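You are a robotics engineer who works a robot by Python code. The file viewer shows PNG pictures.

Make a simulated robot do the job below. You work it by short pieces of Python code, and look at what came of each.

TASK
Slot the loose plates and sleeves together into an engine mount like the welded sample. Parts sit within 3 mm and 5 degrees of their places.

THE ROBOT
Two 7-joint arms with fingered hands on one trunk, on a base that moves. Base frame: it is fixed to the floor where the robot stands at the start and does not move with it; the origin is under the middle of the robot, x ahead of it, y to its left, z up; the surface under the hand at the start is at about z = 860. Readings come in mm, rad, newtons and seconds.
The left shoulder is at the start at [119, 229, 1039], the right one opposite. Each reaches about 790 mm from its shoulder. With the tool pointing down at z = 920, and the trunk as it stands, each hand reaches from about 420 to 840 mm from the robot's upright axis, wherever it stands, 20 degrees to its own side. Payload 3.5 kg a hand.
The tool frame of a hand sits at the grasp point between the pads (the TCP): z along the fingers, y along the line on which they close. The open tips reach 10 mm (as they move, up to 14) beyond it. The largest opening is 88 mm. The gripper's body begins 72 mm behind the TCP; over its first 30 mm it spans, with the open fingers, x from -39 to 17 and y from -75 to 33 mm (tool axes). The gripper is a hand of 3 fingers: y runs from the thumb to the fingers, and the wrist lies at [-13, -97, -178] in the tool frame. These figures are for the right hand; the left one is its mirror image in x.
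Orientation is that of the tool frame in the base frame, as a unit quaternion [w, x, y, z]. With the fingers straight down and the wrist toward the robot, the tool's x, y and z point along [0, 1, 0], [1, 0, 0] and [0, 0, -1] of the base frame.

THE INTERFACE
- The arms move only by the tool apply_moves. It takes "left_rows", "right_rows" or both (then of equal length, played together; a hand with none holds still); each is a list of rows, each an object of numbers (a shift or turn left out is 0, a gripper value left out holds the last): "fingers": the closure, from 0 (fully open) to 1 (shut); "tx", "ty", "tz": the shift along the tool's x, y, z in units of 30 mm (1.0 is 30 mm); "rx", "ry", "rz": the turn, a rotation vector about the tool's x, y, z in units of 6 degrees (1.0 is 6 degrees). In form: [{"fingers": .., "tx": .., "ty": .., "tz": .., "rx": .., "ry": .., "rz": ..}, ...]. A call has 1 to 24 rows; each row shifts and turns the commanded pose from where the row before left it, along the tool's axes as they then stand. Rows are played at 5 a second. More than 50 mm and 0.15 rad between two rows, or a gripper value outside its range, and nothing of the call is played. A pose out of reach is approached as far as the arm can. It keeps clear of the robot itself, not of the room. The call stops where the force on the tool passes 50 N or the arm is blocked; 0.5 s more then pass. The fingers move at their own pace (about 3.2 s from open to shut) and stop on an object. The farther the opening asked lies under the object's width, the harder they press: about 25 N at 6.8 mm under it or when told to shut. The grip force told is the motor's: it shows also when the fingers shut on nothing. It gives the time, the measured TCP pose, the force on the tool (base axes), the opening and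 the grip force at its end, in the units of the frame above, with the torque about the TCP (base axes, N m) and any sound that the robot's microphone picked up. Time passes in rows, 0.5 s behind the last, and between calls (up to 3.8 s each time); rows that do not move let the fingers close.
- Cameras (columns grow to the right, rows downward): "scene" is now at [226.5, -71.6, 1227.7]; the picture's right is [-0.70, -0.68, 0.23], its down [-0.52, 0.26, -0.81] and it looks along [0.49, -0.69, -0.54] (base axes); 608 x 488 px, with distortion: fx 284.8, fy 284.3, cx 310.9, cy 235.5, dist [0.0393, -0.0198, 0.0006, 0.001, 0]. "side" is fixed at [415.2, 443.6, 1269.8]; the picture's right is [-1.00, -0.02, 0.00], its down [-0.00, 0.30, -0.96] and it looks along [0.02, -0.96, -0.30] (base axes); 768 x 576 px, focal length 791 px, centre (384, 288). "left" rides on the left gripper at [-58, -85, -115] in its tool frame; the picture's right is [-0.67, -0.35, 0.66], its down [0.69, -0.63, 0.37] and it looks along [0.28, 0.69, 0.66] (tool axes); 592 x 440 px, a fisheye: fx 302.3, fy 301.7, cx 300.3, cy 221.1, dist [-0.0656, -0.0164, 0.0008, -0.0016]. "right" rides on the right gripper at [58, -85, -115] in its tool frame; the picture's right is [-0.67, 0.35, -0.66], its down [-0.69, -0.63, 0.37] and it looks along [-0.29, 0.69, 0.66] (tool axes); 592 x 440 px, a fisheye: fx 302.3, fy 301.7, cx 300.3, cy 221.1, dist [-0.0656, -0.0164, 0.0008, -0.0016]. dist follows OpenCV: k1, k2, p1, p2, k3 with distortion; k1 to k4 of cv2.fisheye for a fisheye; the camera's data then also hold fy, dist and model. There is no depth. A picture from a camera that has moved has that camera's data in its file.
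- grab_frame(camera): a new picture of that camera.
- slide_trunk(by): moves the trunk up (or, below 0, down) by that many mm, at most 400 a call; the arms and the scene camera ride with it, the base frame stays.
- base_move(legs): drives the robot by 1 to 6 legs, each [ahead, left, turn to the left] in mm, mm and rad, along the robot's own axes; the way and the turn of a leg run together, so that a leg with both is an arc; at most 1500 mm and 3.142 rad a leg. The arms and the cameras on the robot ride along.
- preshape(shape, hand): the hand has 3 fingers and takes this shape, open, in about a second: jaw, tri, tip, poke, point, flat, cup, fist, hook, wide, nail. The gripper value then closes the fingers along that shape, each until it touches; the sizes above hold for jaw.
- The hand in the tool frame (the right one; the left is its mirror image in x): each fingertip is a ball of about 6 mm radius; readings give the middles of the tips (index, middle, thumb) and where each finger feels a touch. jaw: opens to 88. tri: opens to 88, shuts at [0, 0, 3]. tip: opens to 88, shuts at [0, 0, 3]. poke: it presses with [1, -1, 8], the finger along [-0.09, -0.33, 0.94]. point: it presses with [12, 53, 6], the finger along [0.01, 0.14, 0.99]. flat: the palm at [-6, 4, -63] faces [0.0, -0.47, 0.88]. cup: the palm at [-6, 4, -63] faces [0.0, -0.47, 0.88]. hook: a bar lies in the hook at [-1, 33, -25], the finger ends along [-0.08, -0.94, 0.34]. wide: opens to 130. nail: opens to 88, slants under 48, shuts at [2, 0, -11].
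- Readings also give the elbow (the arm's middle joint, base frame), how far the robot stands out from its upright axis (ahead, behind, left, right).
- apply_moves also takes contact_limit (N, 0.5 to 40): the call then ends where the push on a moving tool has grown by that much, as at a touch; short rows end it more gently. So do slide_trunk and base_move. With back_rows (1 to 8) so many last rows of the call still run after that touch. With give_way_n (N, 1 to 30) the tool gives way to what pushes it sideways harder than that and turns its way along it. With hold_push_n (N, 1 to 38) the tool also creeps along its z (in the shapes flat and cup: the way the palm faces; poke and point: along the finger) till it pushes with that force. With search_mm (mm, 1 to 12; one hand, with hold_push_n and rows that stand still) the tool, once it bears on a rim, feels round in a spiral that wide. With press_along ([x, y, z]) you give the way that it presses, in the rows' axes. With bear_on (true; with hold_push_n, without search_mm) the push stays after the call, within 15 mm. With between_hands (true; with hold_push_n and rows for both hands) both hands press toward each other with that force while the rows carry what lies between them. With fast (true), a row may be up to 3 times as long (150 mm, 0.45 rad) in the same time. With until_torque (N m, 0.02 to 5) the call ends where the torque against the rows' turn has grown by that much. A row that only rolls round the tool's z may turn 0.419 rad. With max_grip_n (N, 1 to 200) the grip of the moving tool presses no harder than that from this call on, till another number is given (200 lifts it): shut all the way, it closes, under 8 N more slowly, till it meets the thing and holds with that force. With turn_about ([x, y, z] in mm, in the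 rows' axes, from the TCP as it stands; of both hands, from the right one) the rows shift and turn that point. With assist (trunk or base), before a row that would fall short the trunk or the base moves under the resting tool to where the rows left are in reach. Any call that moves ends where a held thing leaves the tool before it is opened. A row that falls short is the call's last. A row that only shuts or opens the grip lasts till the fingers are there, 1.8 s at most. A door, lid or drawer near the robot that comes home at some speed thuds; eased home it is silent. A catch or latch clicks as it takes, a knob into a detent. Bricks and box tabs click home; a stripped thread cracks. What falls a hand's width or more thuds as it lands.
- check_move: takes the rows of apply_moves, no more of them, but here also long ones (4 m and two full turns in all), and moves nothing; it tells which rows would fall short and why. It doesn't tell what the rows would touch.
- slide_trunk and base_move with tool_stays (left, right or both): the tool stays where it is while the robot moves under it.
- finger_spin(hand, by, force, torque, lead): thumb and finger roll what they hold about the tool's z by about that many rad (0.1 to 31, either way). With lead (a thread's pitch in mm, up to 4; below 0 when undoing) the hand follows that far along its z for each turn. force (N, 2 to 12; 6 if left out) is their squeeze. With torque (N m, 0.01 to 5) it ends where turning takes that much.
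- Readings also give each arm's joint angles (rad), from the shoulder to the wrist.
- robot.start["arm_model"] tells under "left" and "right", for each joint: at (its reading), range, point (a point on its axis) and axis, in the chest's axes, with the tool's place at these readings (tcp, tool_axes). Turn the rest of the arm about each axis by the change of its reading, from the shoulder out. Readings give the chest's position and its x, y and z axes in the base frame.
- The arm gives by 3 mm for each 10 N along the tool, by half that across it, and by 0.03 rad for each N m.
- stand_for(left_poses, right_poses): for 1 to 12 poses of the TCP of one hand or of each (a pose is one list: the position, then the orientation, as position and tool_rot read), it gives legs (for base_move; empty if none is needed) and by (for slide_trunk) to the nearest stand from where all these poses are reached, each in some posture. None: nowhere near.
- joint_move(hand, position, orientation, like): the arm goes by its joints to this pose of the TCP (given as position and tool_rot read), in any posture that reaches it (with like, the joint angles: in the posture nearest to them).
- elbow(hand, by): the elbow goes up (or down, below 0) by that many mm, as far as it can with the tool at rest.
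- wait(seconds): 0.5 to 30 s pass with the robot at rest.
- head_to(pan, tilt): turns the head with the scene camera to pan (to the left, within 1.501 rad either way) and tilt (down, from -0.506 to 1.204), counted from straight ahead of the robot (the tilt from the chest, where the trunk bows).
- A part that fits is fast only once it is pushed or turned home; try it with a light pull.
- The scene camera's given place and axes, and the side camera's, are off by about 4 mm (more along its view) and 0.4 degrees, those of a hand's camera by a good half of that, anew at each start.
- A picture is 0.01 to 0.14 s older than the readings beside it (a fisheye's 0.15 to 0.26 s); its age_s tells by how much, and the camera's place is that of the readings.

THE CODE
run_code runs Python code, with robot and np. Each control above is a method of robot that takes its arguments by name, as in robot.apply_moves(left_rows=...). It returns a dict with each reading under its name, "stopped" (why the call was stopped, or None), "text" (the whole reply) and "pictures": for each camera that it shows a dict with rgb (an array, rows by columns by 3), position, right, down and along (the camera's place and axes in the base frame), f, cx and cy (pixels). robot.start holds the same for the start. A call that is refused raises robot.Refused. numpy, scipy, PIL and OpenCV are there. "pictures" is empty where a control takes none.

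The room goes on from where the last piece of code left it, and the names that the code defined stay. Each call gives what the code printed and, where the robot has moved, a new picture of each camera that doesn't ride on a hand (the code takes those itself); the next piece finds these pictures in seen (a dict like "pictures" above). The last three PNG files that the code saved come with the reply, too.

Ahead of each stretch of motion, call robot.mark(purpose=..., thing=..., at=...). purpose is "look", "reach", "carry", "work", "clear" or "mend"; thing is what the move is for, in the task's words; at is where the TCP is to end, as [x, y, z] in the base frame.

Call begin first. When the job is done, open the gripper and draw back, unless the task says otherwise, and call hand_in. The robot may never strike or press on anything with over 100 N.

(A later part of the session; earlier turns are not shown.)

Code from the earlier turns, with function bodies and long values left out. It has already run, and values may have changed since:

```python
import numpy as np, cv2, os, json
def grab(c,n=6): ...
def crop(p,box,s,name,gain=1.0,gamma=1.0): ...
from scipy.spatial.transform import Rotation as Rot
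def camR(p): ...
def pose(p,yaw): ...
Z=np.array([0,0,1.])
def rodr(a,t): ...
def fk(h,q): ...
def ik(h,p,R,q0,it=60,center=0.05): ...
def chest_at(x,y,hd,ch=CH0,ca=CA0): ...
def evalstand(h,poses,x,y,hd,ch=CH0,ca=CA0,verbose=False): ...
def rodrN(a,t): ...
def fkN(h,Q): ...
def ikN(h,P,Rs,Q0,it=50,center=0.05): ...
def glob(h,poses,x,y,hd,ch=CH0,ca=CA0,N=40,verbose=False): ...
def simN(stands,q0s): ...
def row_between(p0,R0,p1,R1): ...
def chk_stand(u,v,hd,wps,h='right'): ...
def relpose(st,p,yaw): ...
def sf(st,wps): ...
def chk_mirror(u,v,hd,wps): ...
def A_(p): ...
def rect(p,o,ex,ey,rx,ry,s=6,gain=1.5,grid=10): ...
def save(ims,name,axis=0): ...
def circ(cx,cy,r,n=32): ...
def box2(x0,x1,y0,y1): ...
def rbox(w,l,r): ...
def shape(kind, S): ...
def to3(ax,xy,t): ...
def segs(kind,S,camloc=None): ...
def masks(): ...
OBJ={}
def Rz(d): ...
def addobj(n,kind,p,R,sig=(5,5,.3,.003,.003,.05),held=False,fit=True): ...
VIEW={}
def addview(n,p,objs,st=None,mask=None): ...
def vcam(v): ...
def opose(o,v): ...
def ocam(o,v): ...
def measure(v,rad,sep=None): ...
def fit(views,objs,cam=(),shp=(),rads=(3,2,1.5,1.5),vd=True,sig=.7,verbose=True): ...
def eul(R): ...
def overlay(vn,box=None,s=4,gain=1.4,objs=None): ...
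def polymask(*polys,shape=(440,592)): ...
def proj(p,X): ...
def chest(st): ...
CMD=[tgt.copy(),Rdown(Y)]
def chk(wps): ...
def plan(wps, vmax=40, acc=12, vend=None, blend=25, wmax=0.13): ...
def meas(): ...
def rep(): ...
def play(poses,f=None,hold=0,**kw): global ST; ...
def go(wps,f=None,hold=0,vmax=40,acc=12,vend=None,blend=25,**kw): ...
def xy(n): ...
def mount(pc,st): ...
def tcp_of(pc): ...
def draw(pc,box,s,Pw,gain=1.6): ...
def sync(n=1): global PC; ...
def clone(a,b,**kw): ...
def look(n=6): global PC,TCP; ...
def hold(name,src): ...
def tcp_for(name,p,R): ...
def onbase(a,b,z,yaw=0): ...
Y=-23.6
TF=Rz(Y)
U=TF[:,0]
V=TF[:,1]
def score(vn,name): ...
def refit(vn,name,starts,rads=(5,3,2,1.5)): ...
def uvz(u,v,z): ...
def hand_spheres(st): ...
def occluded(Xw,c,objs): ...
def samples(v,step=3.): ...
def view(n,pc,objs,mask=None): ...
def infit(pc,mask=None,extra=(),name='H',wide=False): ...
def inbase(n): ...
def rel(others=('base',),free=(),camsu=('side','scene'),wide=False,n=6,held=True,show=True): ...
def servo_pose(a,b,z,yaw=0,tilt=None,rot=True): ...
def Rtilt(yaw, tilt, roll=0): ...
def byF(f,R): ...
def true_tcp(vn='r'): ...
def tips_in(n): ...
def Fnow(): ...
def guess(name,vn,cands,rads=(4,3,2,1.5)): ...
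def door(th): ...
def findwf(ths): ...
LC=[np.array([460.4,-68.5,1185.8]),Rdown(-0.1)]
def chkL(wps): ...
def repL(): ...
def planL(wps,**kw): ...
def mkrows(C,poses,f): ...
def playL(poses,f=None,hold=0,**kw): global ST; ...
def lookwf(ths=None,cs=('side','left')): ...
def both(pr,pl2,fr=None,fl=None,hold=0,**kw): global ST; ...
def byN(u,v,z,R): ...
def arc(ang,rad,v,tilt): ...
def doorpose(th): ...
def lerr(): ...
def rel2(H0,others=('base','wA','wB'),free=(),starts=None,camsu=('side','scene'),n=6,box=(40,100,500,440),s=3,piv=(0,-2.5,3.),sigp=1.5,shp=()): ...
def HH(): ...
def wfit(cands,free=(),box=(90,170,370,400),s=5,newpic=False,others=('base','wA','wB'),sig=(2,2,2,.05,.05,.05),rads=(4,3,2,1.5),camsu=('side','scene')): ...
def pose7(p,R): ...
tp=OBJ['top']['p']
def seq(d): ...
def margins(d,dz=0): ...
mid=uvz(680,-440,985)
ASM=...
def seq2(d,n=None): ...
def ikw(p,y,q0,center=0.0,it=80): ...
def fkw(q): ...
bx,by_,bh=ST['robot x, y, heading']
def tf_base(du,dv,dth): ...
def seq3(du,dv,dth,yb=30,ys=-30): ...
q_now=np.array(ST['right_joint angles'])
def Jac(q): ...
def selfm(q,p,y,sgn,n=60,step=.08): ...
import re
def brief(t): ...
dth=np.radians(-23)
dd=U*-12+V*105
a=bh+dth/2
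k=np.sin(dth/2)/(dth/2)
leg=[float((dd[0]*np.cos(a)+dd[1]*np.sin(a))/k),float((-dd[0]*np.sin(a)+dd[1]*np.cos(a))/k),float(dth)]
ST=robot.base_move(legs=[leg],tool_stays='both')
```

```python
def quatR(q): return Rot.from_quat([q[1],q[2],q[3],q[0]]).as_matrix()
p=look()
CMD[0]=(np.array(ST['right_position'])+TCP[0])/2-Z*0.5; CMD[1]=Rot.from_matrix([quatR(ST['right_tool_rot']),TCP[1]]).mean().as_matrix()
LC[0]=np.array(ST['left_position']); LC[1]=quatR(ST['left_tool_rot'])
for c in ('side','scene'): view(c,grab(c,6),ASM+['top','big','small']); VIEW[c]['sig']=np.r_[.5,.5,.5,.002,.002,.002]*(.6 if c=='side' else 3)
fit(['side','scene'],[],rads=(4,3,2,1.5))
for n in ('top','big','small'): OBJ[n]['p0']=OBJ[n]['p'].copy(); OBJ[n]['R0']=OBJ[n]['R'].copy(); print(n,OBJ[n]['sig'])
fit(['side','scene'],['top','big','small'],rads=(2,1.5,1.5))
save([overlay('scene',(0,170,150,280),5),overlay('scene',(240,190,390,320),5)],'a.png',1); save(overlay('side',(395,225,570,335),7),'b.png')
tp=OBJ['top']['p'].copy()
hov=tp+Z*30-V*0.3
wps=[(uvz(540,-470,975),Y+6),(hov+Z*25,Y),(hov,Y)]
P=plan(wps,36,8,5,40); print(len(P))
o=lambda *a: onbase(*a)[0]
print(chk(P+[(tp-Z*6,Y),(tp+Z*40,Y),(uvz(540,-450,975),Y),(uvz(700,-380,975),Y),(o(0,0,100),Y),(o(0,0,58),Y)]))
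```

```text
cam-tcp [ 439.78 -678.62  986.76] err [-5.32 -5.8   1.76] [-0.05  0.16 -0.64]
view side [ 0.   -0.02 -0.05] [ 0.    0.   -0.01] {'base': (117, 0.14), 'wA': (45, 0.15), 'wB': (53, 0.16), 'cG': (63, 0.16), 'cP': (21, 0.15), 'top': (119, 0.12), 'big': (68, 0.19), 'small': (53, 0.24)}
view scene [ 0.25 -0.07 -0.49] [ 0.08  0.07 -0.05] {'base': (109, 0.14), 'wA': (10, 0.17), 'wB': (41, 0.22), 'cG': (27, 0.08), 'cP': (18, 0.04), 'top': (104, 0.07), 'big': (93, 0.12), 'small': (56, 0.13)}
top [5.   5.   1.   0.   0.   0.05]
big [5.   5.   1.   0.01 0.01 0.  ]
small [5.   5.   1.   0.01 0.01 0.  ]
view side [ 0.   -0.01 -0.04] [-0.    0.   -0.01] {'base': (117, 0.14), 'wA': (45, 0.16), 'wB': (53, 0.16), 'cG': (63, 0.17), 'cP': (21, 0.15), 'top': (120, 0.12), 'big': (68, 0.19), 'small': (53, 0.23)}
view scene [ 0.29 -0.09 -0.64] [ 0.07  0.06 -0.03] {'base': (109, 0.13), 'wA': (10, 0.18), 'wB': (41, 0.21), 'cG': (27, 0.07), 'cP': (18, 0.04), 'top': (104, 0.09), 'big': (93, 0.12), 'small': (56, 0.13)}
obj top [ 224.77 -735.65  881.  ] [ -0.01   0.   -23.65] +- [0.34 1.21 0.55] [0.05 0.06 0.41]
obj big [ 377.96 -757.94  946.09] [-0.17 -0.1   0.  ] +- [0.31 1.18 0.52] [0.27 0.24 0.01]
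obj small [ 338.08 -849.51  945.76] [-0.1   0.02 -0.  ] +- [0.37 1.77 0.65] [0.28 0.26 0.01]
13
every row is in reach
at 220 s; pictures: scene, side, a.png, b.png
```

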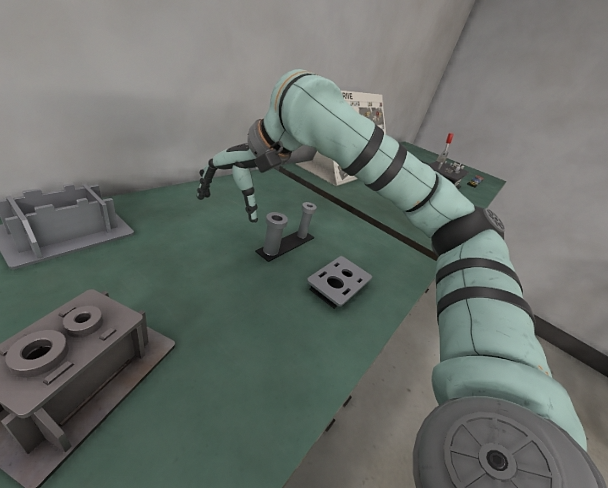

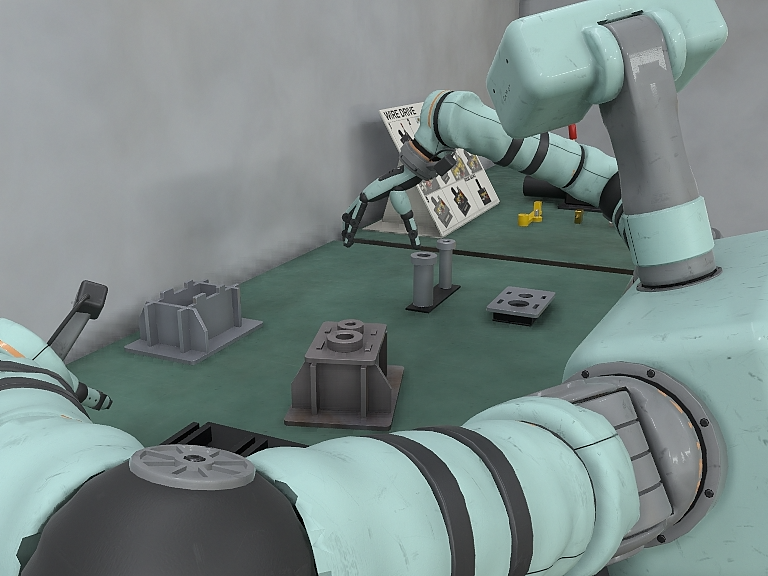

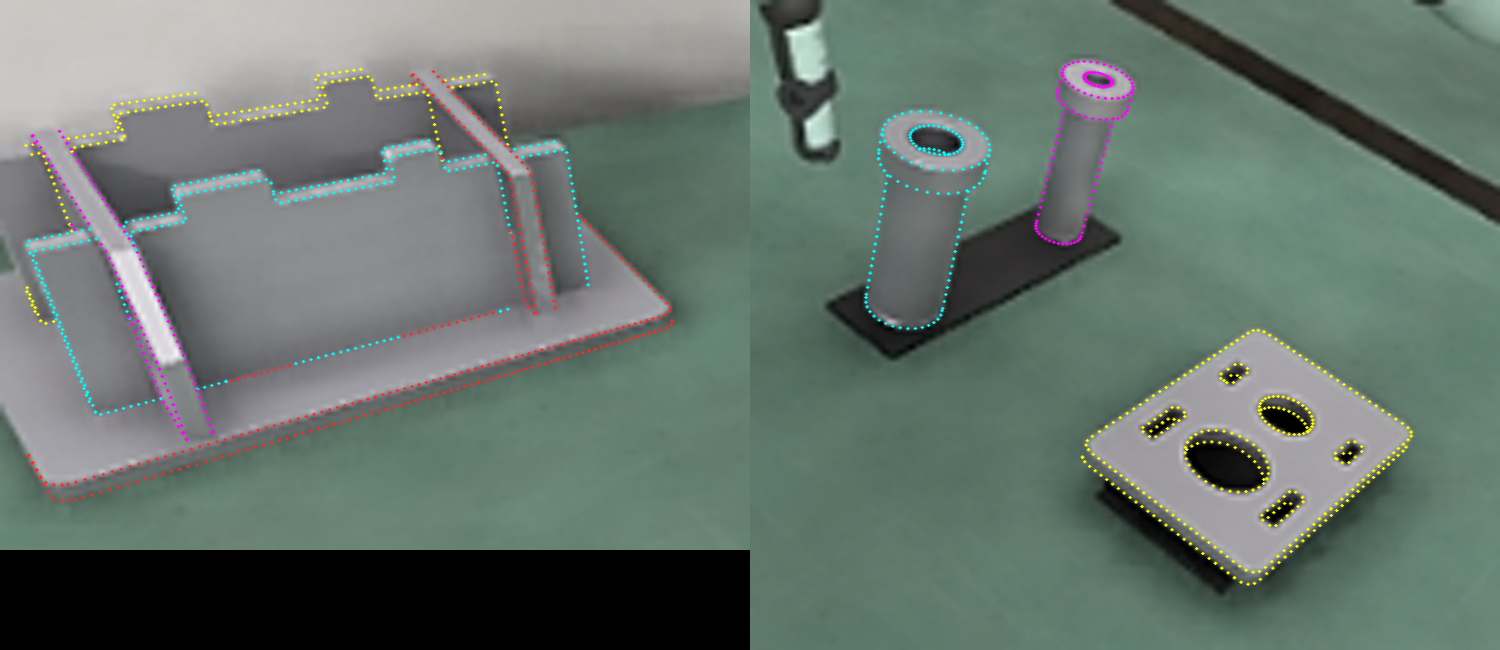

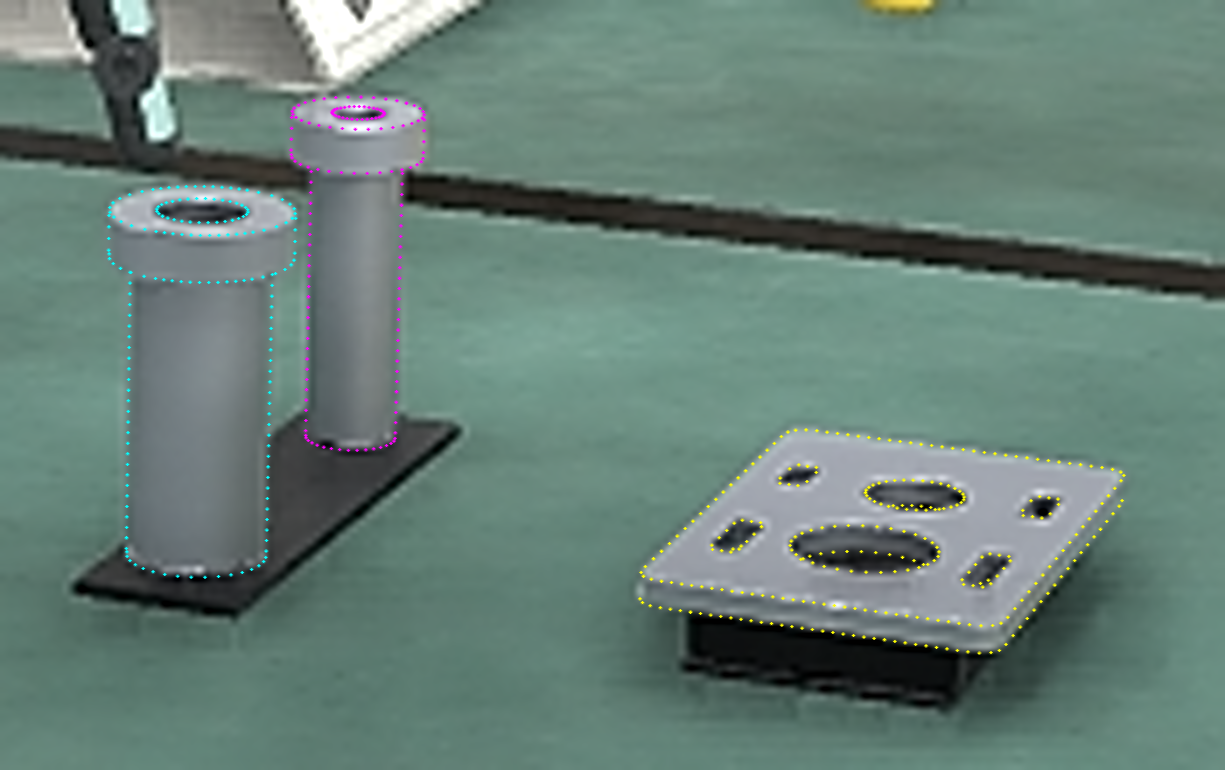

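```python
hov=tp+Z*18-V*0.3
P=plan([(uvz(540,-470,975),Y+6),(hov+Z*30,Y),(hov,Y)],36,8,4,40)
play(P,hold=2)
p=look(); view('r',p,['top','big','small']); VIEW['r']['sig']=np.r_[1.5,1.5,1.5,.006,.006,.006]
for c in ('side','scene'): view(c,grab(c,6),ASM+['top','big','small']); VIEW[c]['sig']=np.r_[.5,.5,.5,.002,.002,.002]*(.6 if c=='side' else 2)
fit(['r','side','scene'],['top','big','small'],rads=(4,3,2,1.5))
tcp_eff=TCP[0]+camR(ocam(OBJ['top'],VIEW['r'])).T@VIEW['r']['d'][:3]
print('top rel tcp',TCP[1].T@(OBJ['top']['p']-TCP[0]),TCP[1].T@(OBJ['top']['p']-tcp_eff))
hold('H','top'); infit(p)
save(overlay('r',(40,60,500,440),3),'a.png'); save([crop(grab('side',4),(450,220,600,340),6),crop(grab('scene',4),(280,190,420,320),6)],'b.png',1)
```

```text
t 225.4 stop None | pos [ 224.  -735.5  899.2] err(u,v,z) [-0.77  0.13  0.2 ] rot [0.16 0.03 0.34] F [-0.17  0.14 -0.8 ] T [ 0.03  0.05 -0.02] gap 80.6 0.0
    right_mean force: [0.1, -0.11, 0.1] | right_fingertips: [[4.7, 50.5, 1.8], [-10.7, 49.9, 3.5], [-0.1, -50.1, 0.9]] | right_joint angles: [1.297, 2.464, -1.269, 2.238, 2.175, -0.627, 0.157] | right_elbow: [-108.8, -576.2, 1172.1] | right joints allow a turn about the tool's z of: [2.094, -1.047]
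  cam-tcp [ 224.94 -735.34  898.32] err [ 0.03  0.65 -0.68] [0.23 0.1  0.22]
view r [-0.89  0.49  0.11] [-0.07 -0.29 -0.02] {'top': (346, 0.17), 'big': (117, 0.29)}
view side [ 0.01 -0.02 -0.04] [-0.    0.    0.01] {'base': (117, 0.12), 'wA': (46, 0.17), 'wB': (53, 0.17), 'cG': (62, 0.17), 'cP': (21, 0.15), 'top': (118, 0.14), 'big': (68, 0.16), 'small': (52, 0.23)}
view scene [ 0.23  0.01 -0.51] [ 0.06  0.07 -0.04] {'base': (108, 0.13), 'wA': (10, 0.15), 'wB': (40, 0.2), 'cG': (27, 0.07), 'cP': (16, 0.09), 'top': (98, 0.08), 'big': (94, 0.14), 'small': (56, 0.11)}
obj top [ 224.81 -735.08  881.41] [ -0.     0.01 -23.64] +- [0.29 0.8  0.41] [0.05 0.05 0.2 ]
obj big [ 377.91 -758.46  945.69] [-0.18 -0.3   0.  ] +- [0.29 0.96 0.44] [0.21 0.2  0.01]
obj small [ 338.14 -849.34  945.84] [-0.1   0.01 -0.  ] +- [0.36 1.67 0.64] [0.28 0.26 0.01]
top rel tcp [ 0.12 -0.2  16.91] [-0.1   0.33 16.08]
  in hand [ 0.36 -0.25 16.45] [ 0.11  0.35 -0.12] score 286
Traceback (most recent call last):
  File "code107", line 10, in <module>
    save(overlay('r',(40,60,500,440),3),'a.png'); save([crop(grab('side',4),(450,220,600,340),6),crop(grab('scene',4),(280,190,420,320),6)],'b.png',1)
                                                        ~~~~^^^^^^^^^^^^^^^^^^^^^^^^^^^^^^^^^^^^
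TypeError: crop() missing 1 required positional argument: 'name'
at 229 s; pictures: scene, side, a.png
```

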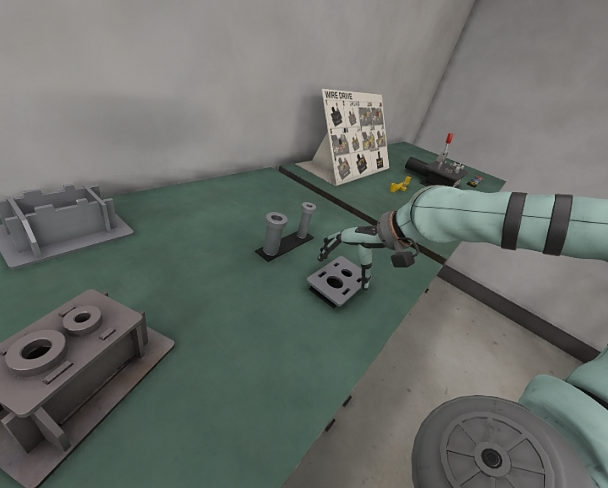

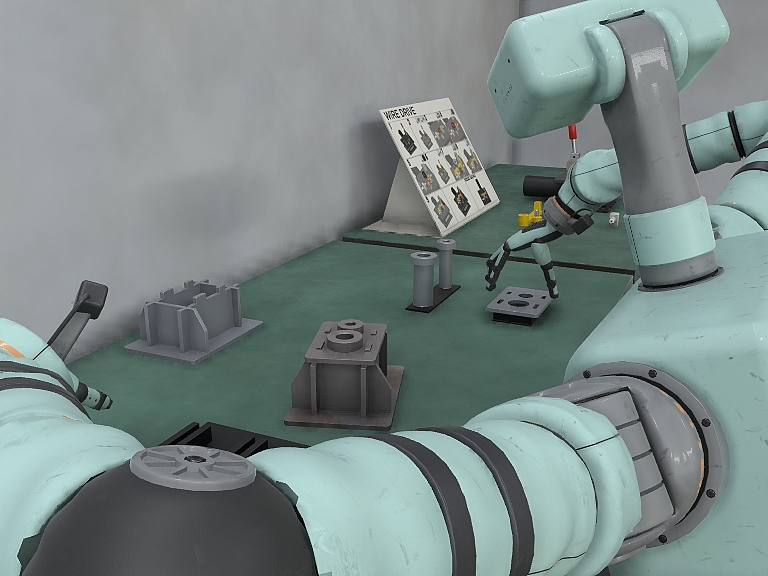

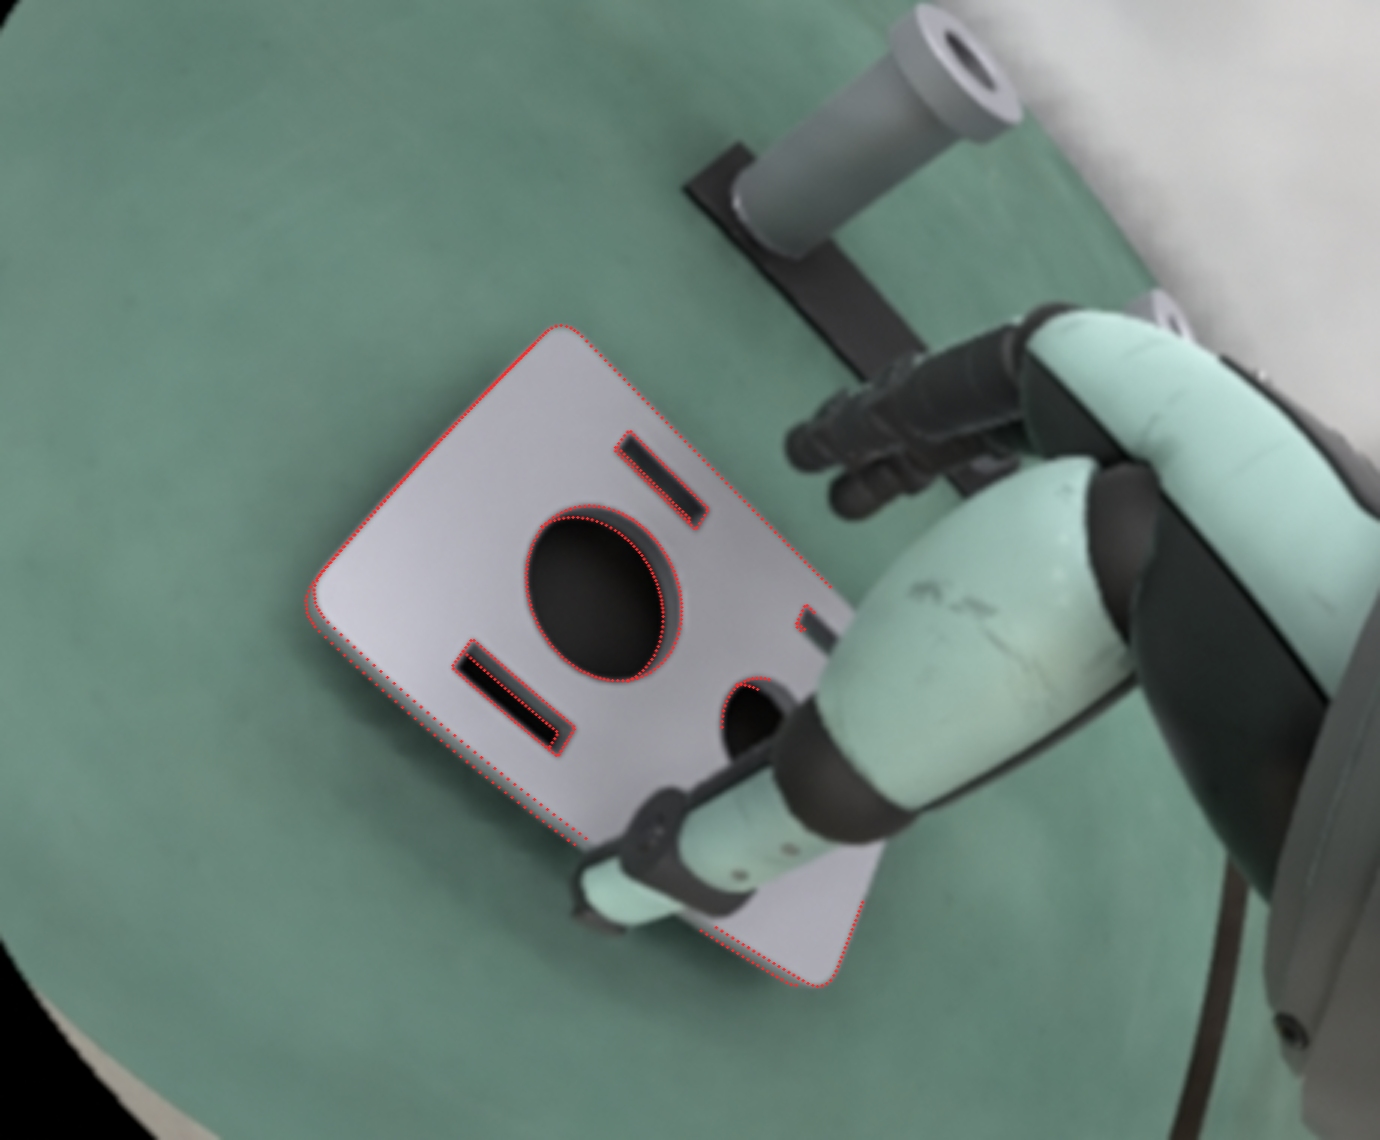

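```python
def zoom(pc,box,s):
    im=np.asarray(pc['rgb']).astype(np.float32)[box[1]:box[3],box[0]:box[2]]
    return np.clip(cv2.resize(im,None,fx=s,fy=s,interpolation=cv2.INTER_CUBIC),0,255).astype(np.uint8)
pc=grab('side',8); box=(470,235,580,335); s=12; im=zoom(pc,box,s).copy()
c=ocam(OBJ['top'],VIEW['side'])
for t in ST['right_fingertips']:
    X=TCP[0]+TCP[1]@np.array(t); uv=proj(c,X[None])[0]; r=6*791/np.linalg.norm(X-c['position'])
    cv2.circle(im,(int((uv[0]-box[0])*s),int((uv[1]-box[1])*s)),int(r*s),(255,0,0),1)
from PIL import Image
Image.fromarray(im).save('a.png')
```

```text
at 232 s; pictures: a.png
```

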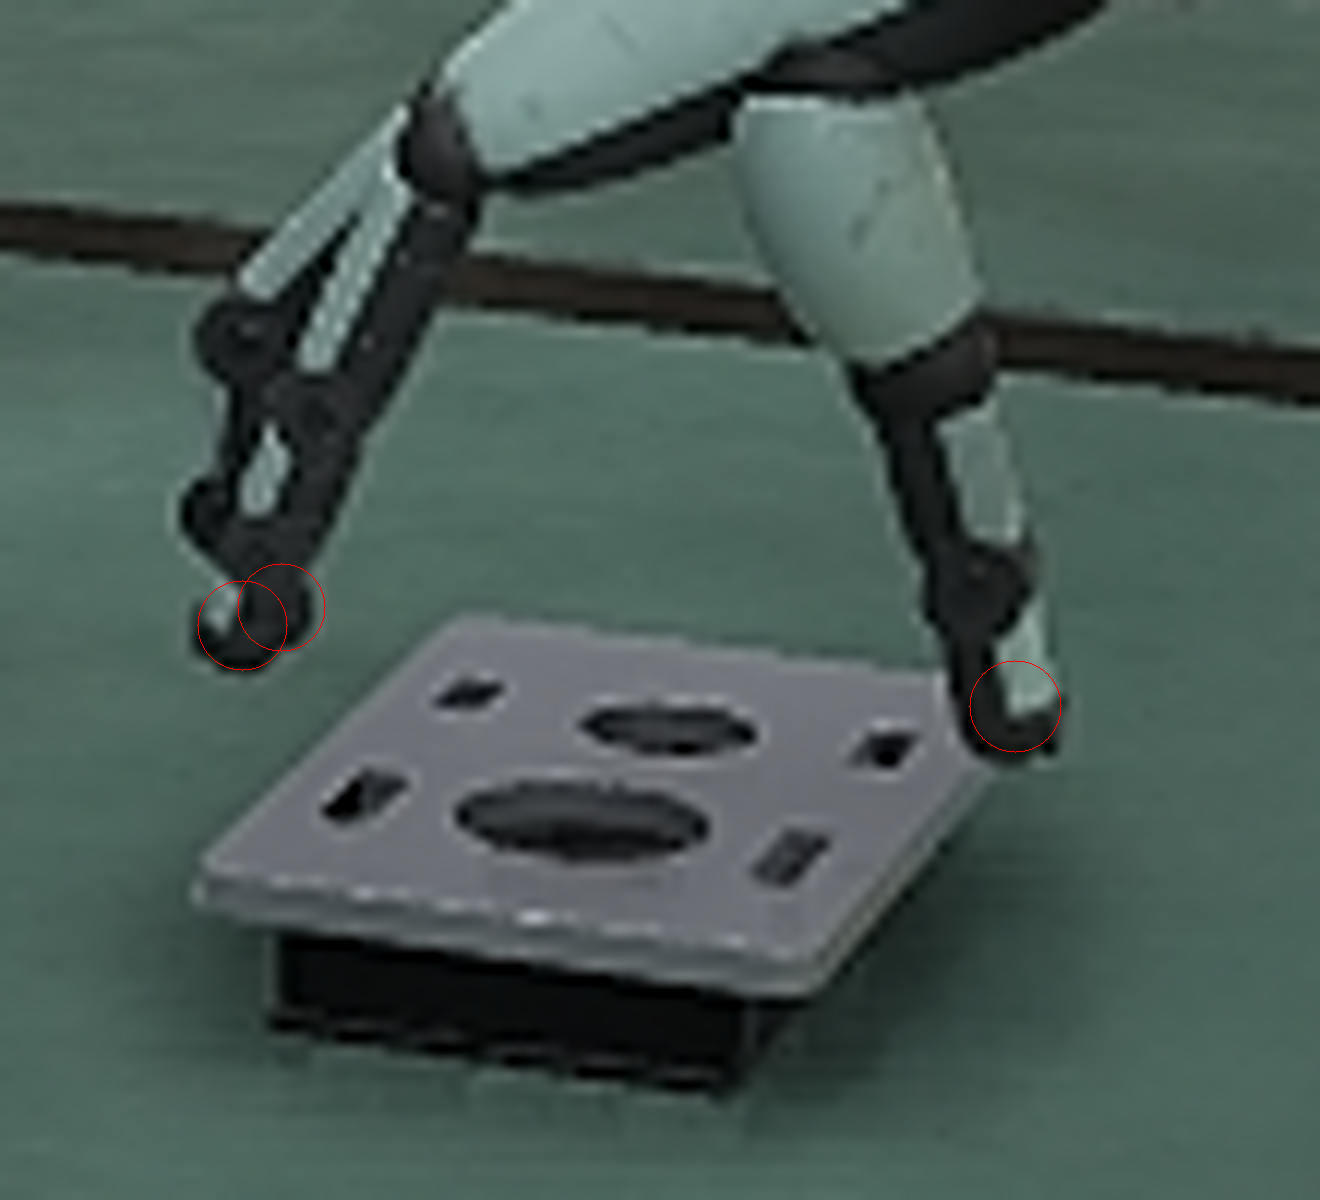

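```python
go([(CMD[0]-Z*20.3+V*0.3,Y)],vmax=6,acc=3,vend=2,contact_limit=5)
if not ST['stopped']:
    play([],f=1.0,hold=5,max_grip_n=10)
p=look(); hold('H','top'); infit(p); HT=HH()
save(overlay('r',(40,60,500,440),3),'a.png'); save(zoom(grab('side',6),(470,245,580,335),10),'b.png')
```

```text
t 235.0 stop None | pos [ 226.1 -735.9  876.9] err(u,v,z) [ 1.32  0.31 -1.8 ] rot [0.16 0.03 0.34] F [ 1.02 -0.1   0.1 ] T [-0.    0.01  0.02] gap 80.6 0.0
    right_fingertips: [[4.7, 50.5, 1.8], [-10.7, 49.9, 3.5], [-0.1, -50.1, 0.9]] | right_joint angles: [1.285, 2.433, -1.321, 2.25, 2.073, -0.555, 0.185] | right_elbow: [-106.6, -584.4, 1168.8] | right joints allow a turn about the tool's z of: [0.0, -1.222]
t 236.8 stop None | pos [ 225.8 -736.   876.7] err(u,v,z) [ 1.08  0.09 -2.  ] rot [0.16 0.03 0.34] F [-0.81 -0.14 -0.8 ] T [ 0.01  0.02 -0.01] gap 72.3 9.9
    right_mean force: [-0.57, 0.26, 0.04] | right_fingertips: [[5.3, 44.3, 3.0], [-9.5, 44.4, 2.6], [-0.4, -43.8, 2.0]] | right_touch: [[5.4, 40.5, -1.5], [-9.5, 40.0, 0.5], [-0.3, -39.9, -3.0]] | right_joint angles: [1.285, 2.433, -1.321, 2.25, 2.073, -0.555, 0.185] | right_elbow: [-106.6, -584.4, 1168.8] | right joints allow a turn about the tool's z of: [0.0, -1.222]
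  cam-tcp [ 225.39 -735.99  876.22] err [ 0.7  -0.06 -2.48] [ 0.32 -0.03  0.31]
  in hand [ 0.67  1.06 -4.8 ] [-0.01  0.17  0.02] score 293
at 237 s; pictures: scene, side, a.png, b.png
```

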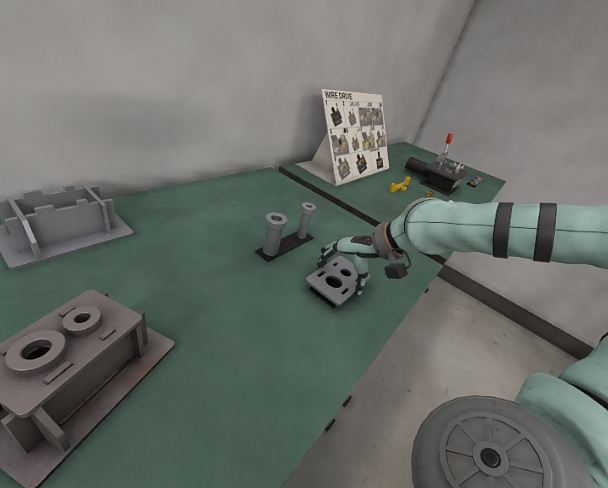

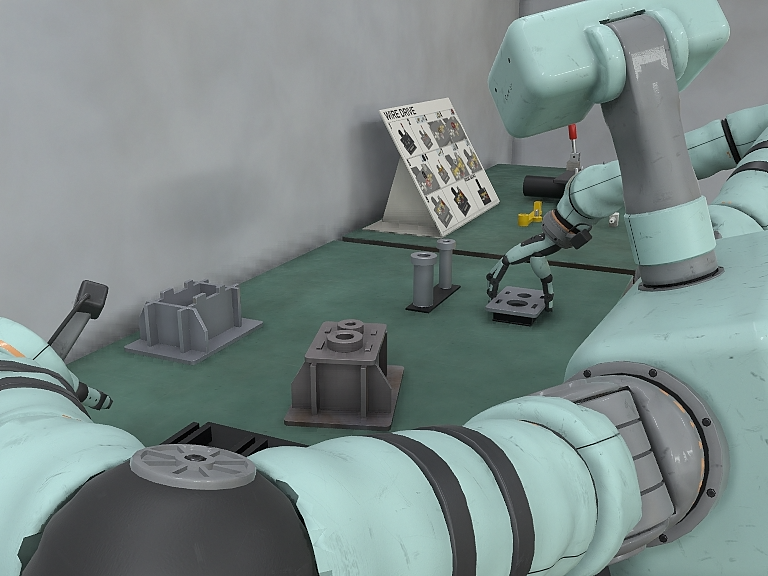

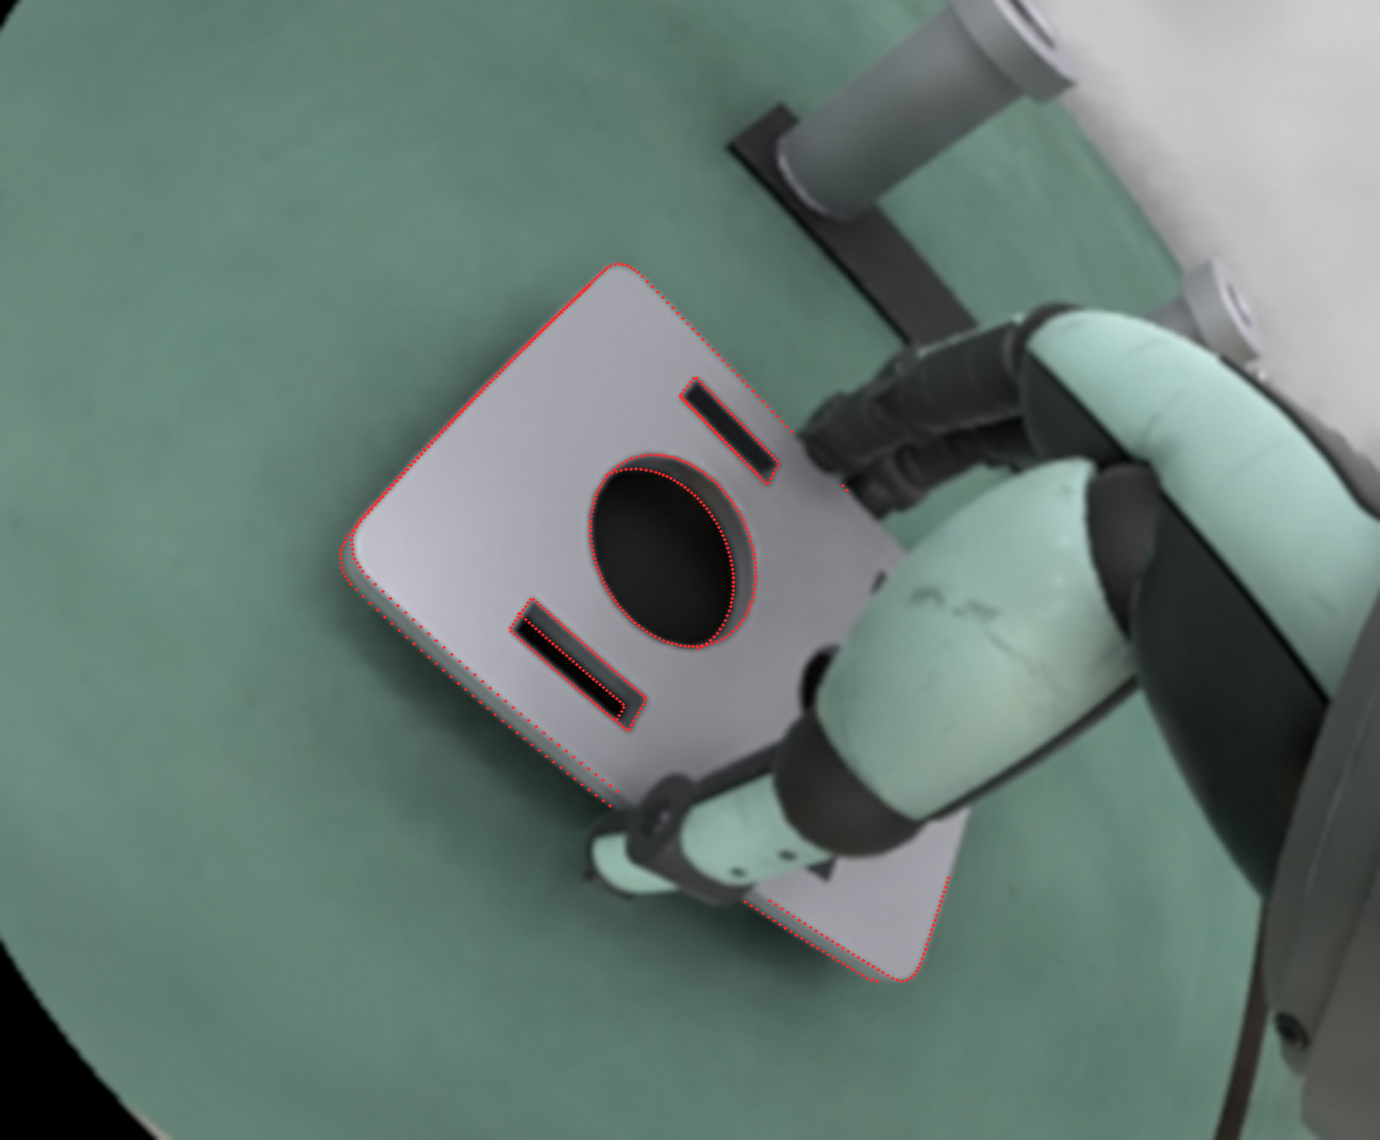

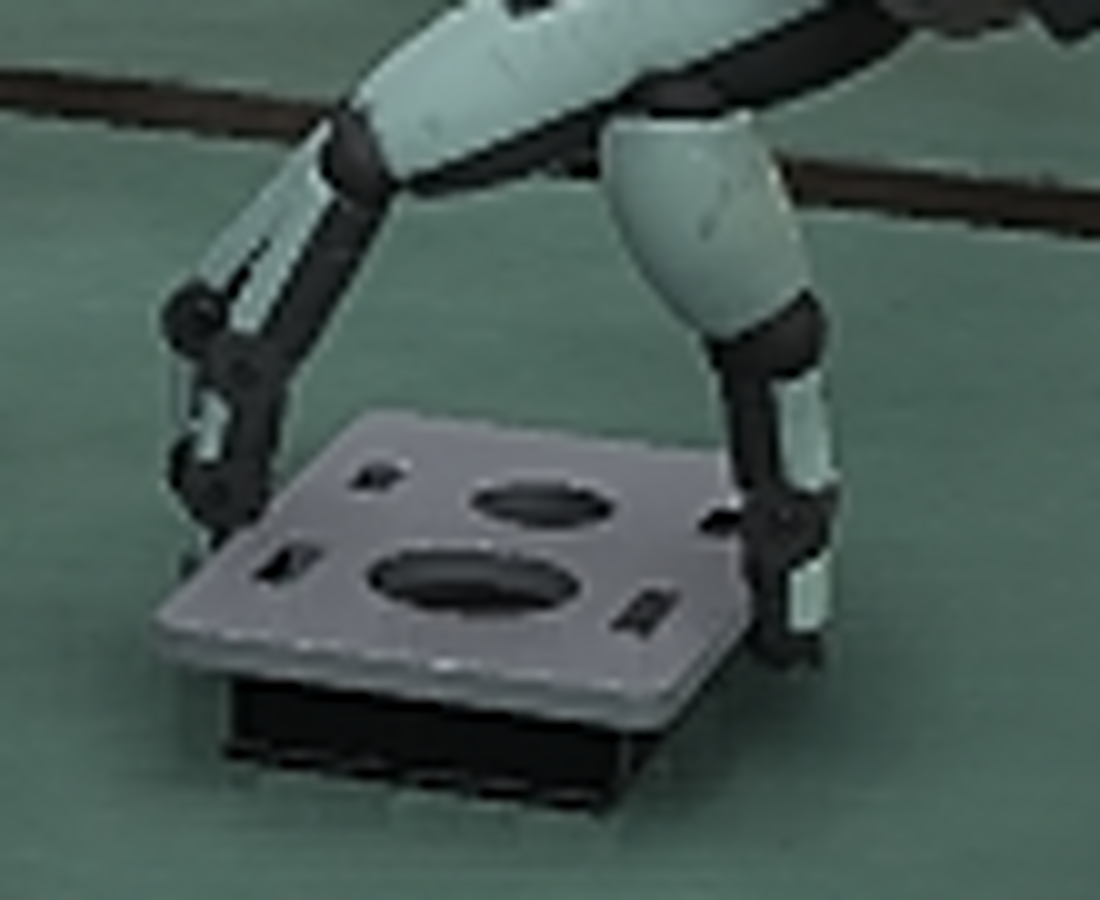

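```python
pt,Rt=tcp_for('H',*onbase(0,0,66,0))
robot.mark(purpose='carry',thing='top plate',at=[float(x) for x in pt])
go([(CMD[0]+Z*22,Y)],vmax=7,acc=2.5,vend=4,hold=2)
p=look(); infit(p); HT=HH()
save(overlay('r',(40,60,500,440),3),'a.png')
pt,Rt=tcp_for('H',*onbase(0,0,88,0)); c=CMD[0].copy()
wps=[(c+Z*35+V*25+U*5,Y),(uvz(590,-425,965),Y),(pt+Z*16-U*35-V*16,Y),(pt,Rt)]
P=plan(wps,30,5,4,80); print(len(P)); print(chk(P[:23]+[(pt-Z*25,Rt)]) if len(P)<=24 else chk(P[1::2]+[(pt-Z*25,Rt)]))
```

```text
t 238.3 stop None | pos [ 225.5 -737.   899.6] err(u,v,z) [ 1.21 -0.94 -1.1 ] rot [0.16 0.03 0.34] F [ 0.9   0.18 -3.6 ] T [-0.02  0.   -0.02] gap 72.3 9.5
    right_mean force: [-0.13, -0.23, -3.51] | right_fingertips: [[5.3, 44.3, 3.0], [-9.5, 44.4, 2.6], [-0.4, -43.8, 2.0]] | right_touch: [[6.1, 40.0, -1.0], [-9.6, 40.1, 1.7], [-0.8, -40.0, -2.6]] | right_joint angles: [1.316, 2.461, -1.276, 2.234, 2.169, -0.644, 0.168] | right_elbow: [-110.9, -575.6, 1170.6] | right joints allow a turn about the tool's z of: [2.094, -1.047]
  cam-tcp [ 225.04 -737.03  899.35] err [ 0.8  -1.15 -1.34] [ 0.19 -0.1   0.26]
  in hand [ 0.7   1.11 -4.41] [ 0.29  0.03 -0.02] score 284
24
every row is in reach
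at 238 s; pictures: scene, side, a.png
```

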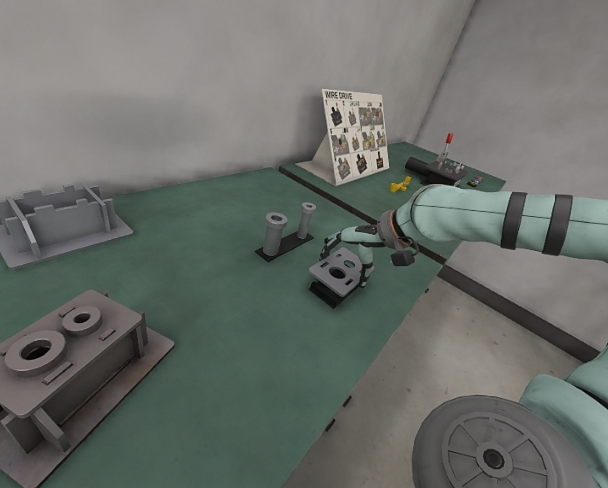

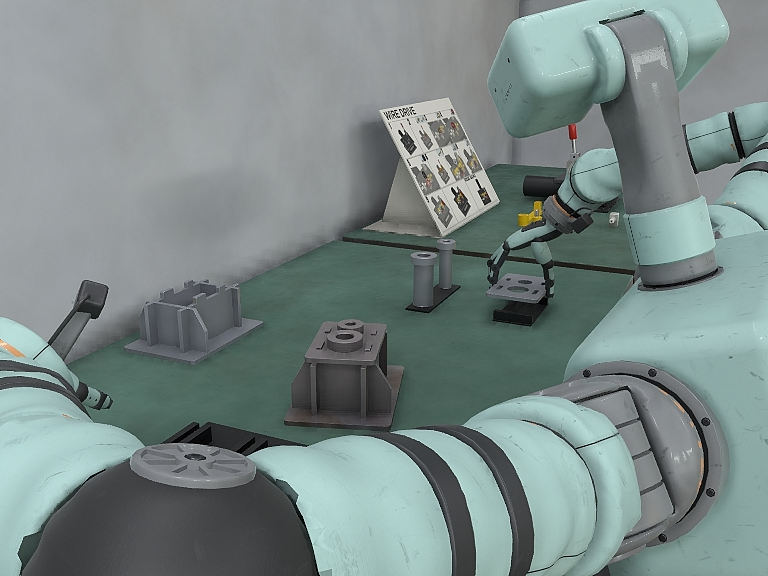

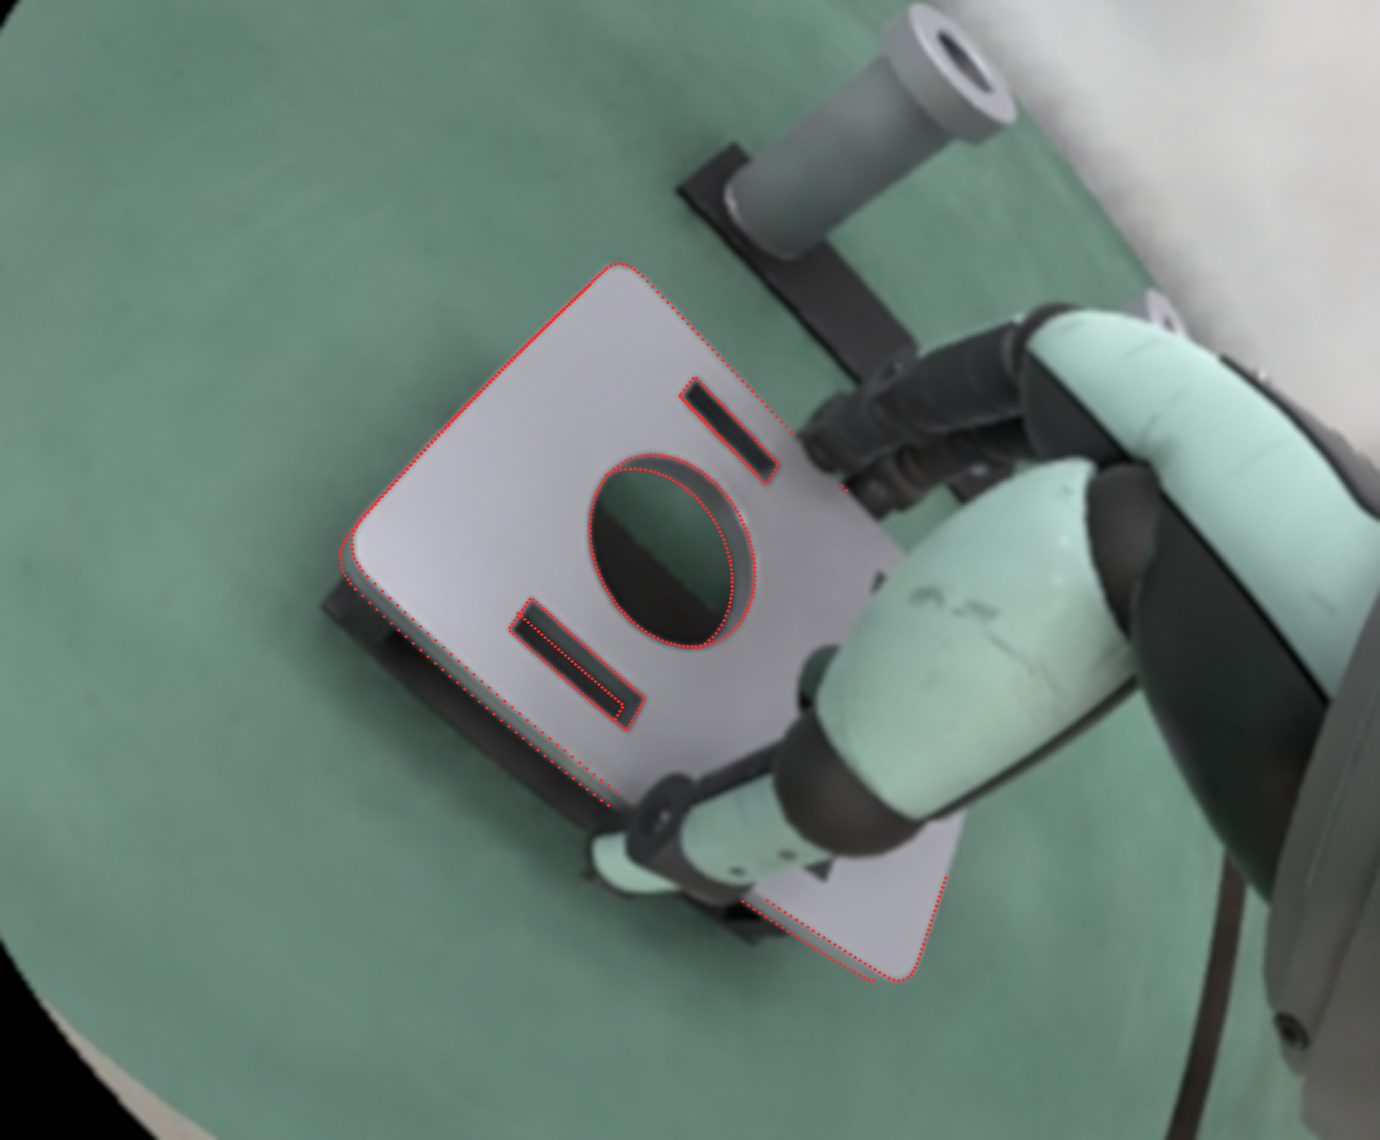

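```python
play(P)
rel2(HT,others=ASM,starts=[(0,0,0),(0,3,0),(0,-3,0),(0,0,2),(0,0,-2)],box=(40,100,440,440),s=4,piv=(0,0,-1))
```

```text
t 244.0 stop None | pos [ 704.7 -614.4  949.2] err(u,v,z) [ 0.03  0.58 -0.66] rot [-0.    0.21 -0.2 ] F [ 0.34  0.48 -4.1 ] T [-0.03 -0.   -0.01] gap 72.9 9.7
    right_fingertips: [[5.3, 44.3, 3.0], [-9.6, 43.8, 3.3], [-0.4, -43.8, 2.0]] | right_touch: [[5.9, 40.4, -1.7], [-9.1, 39.4, 0.3], [1.2, -39.8, -1.7]] | right_joint angles: [1.808, 0.581, -0.73, 0.862, 1.386, -1.662, 0.97] | right_elbow: [336.1, -584.0, 1032.6] | right joints allow a turn about the tool's z of: [0.698, -0.698]
  cam-tcp [ 705.19 -614.83  950.89] err [0.66 0.38 1.03] [-0.01  0.04 -0.07]
   Hw [-0.59  2.11 88.03] [-1.27 -0.07 -0.34] [182, 74, 65]
   in hand [ 2.43 -0.16 -3.43] [-0.97 -0.09 -0.28] view d [-1.89 -0.69 -0.64] [ 0.26  0.03 -0.03]
at 244 s; pictures: scene, side, a.png, b.png
```

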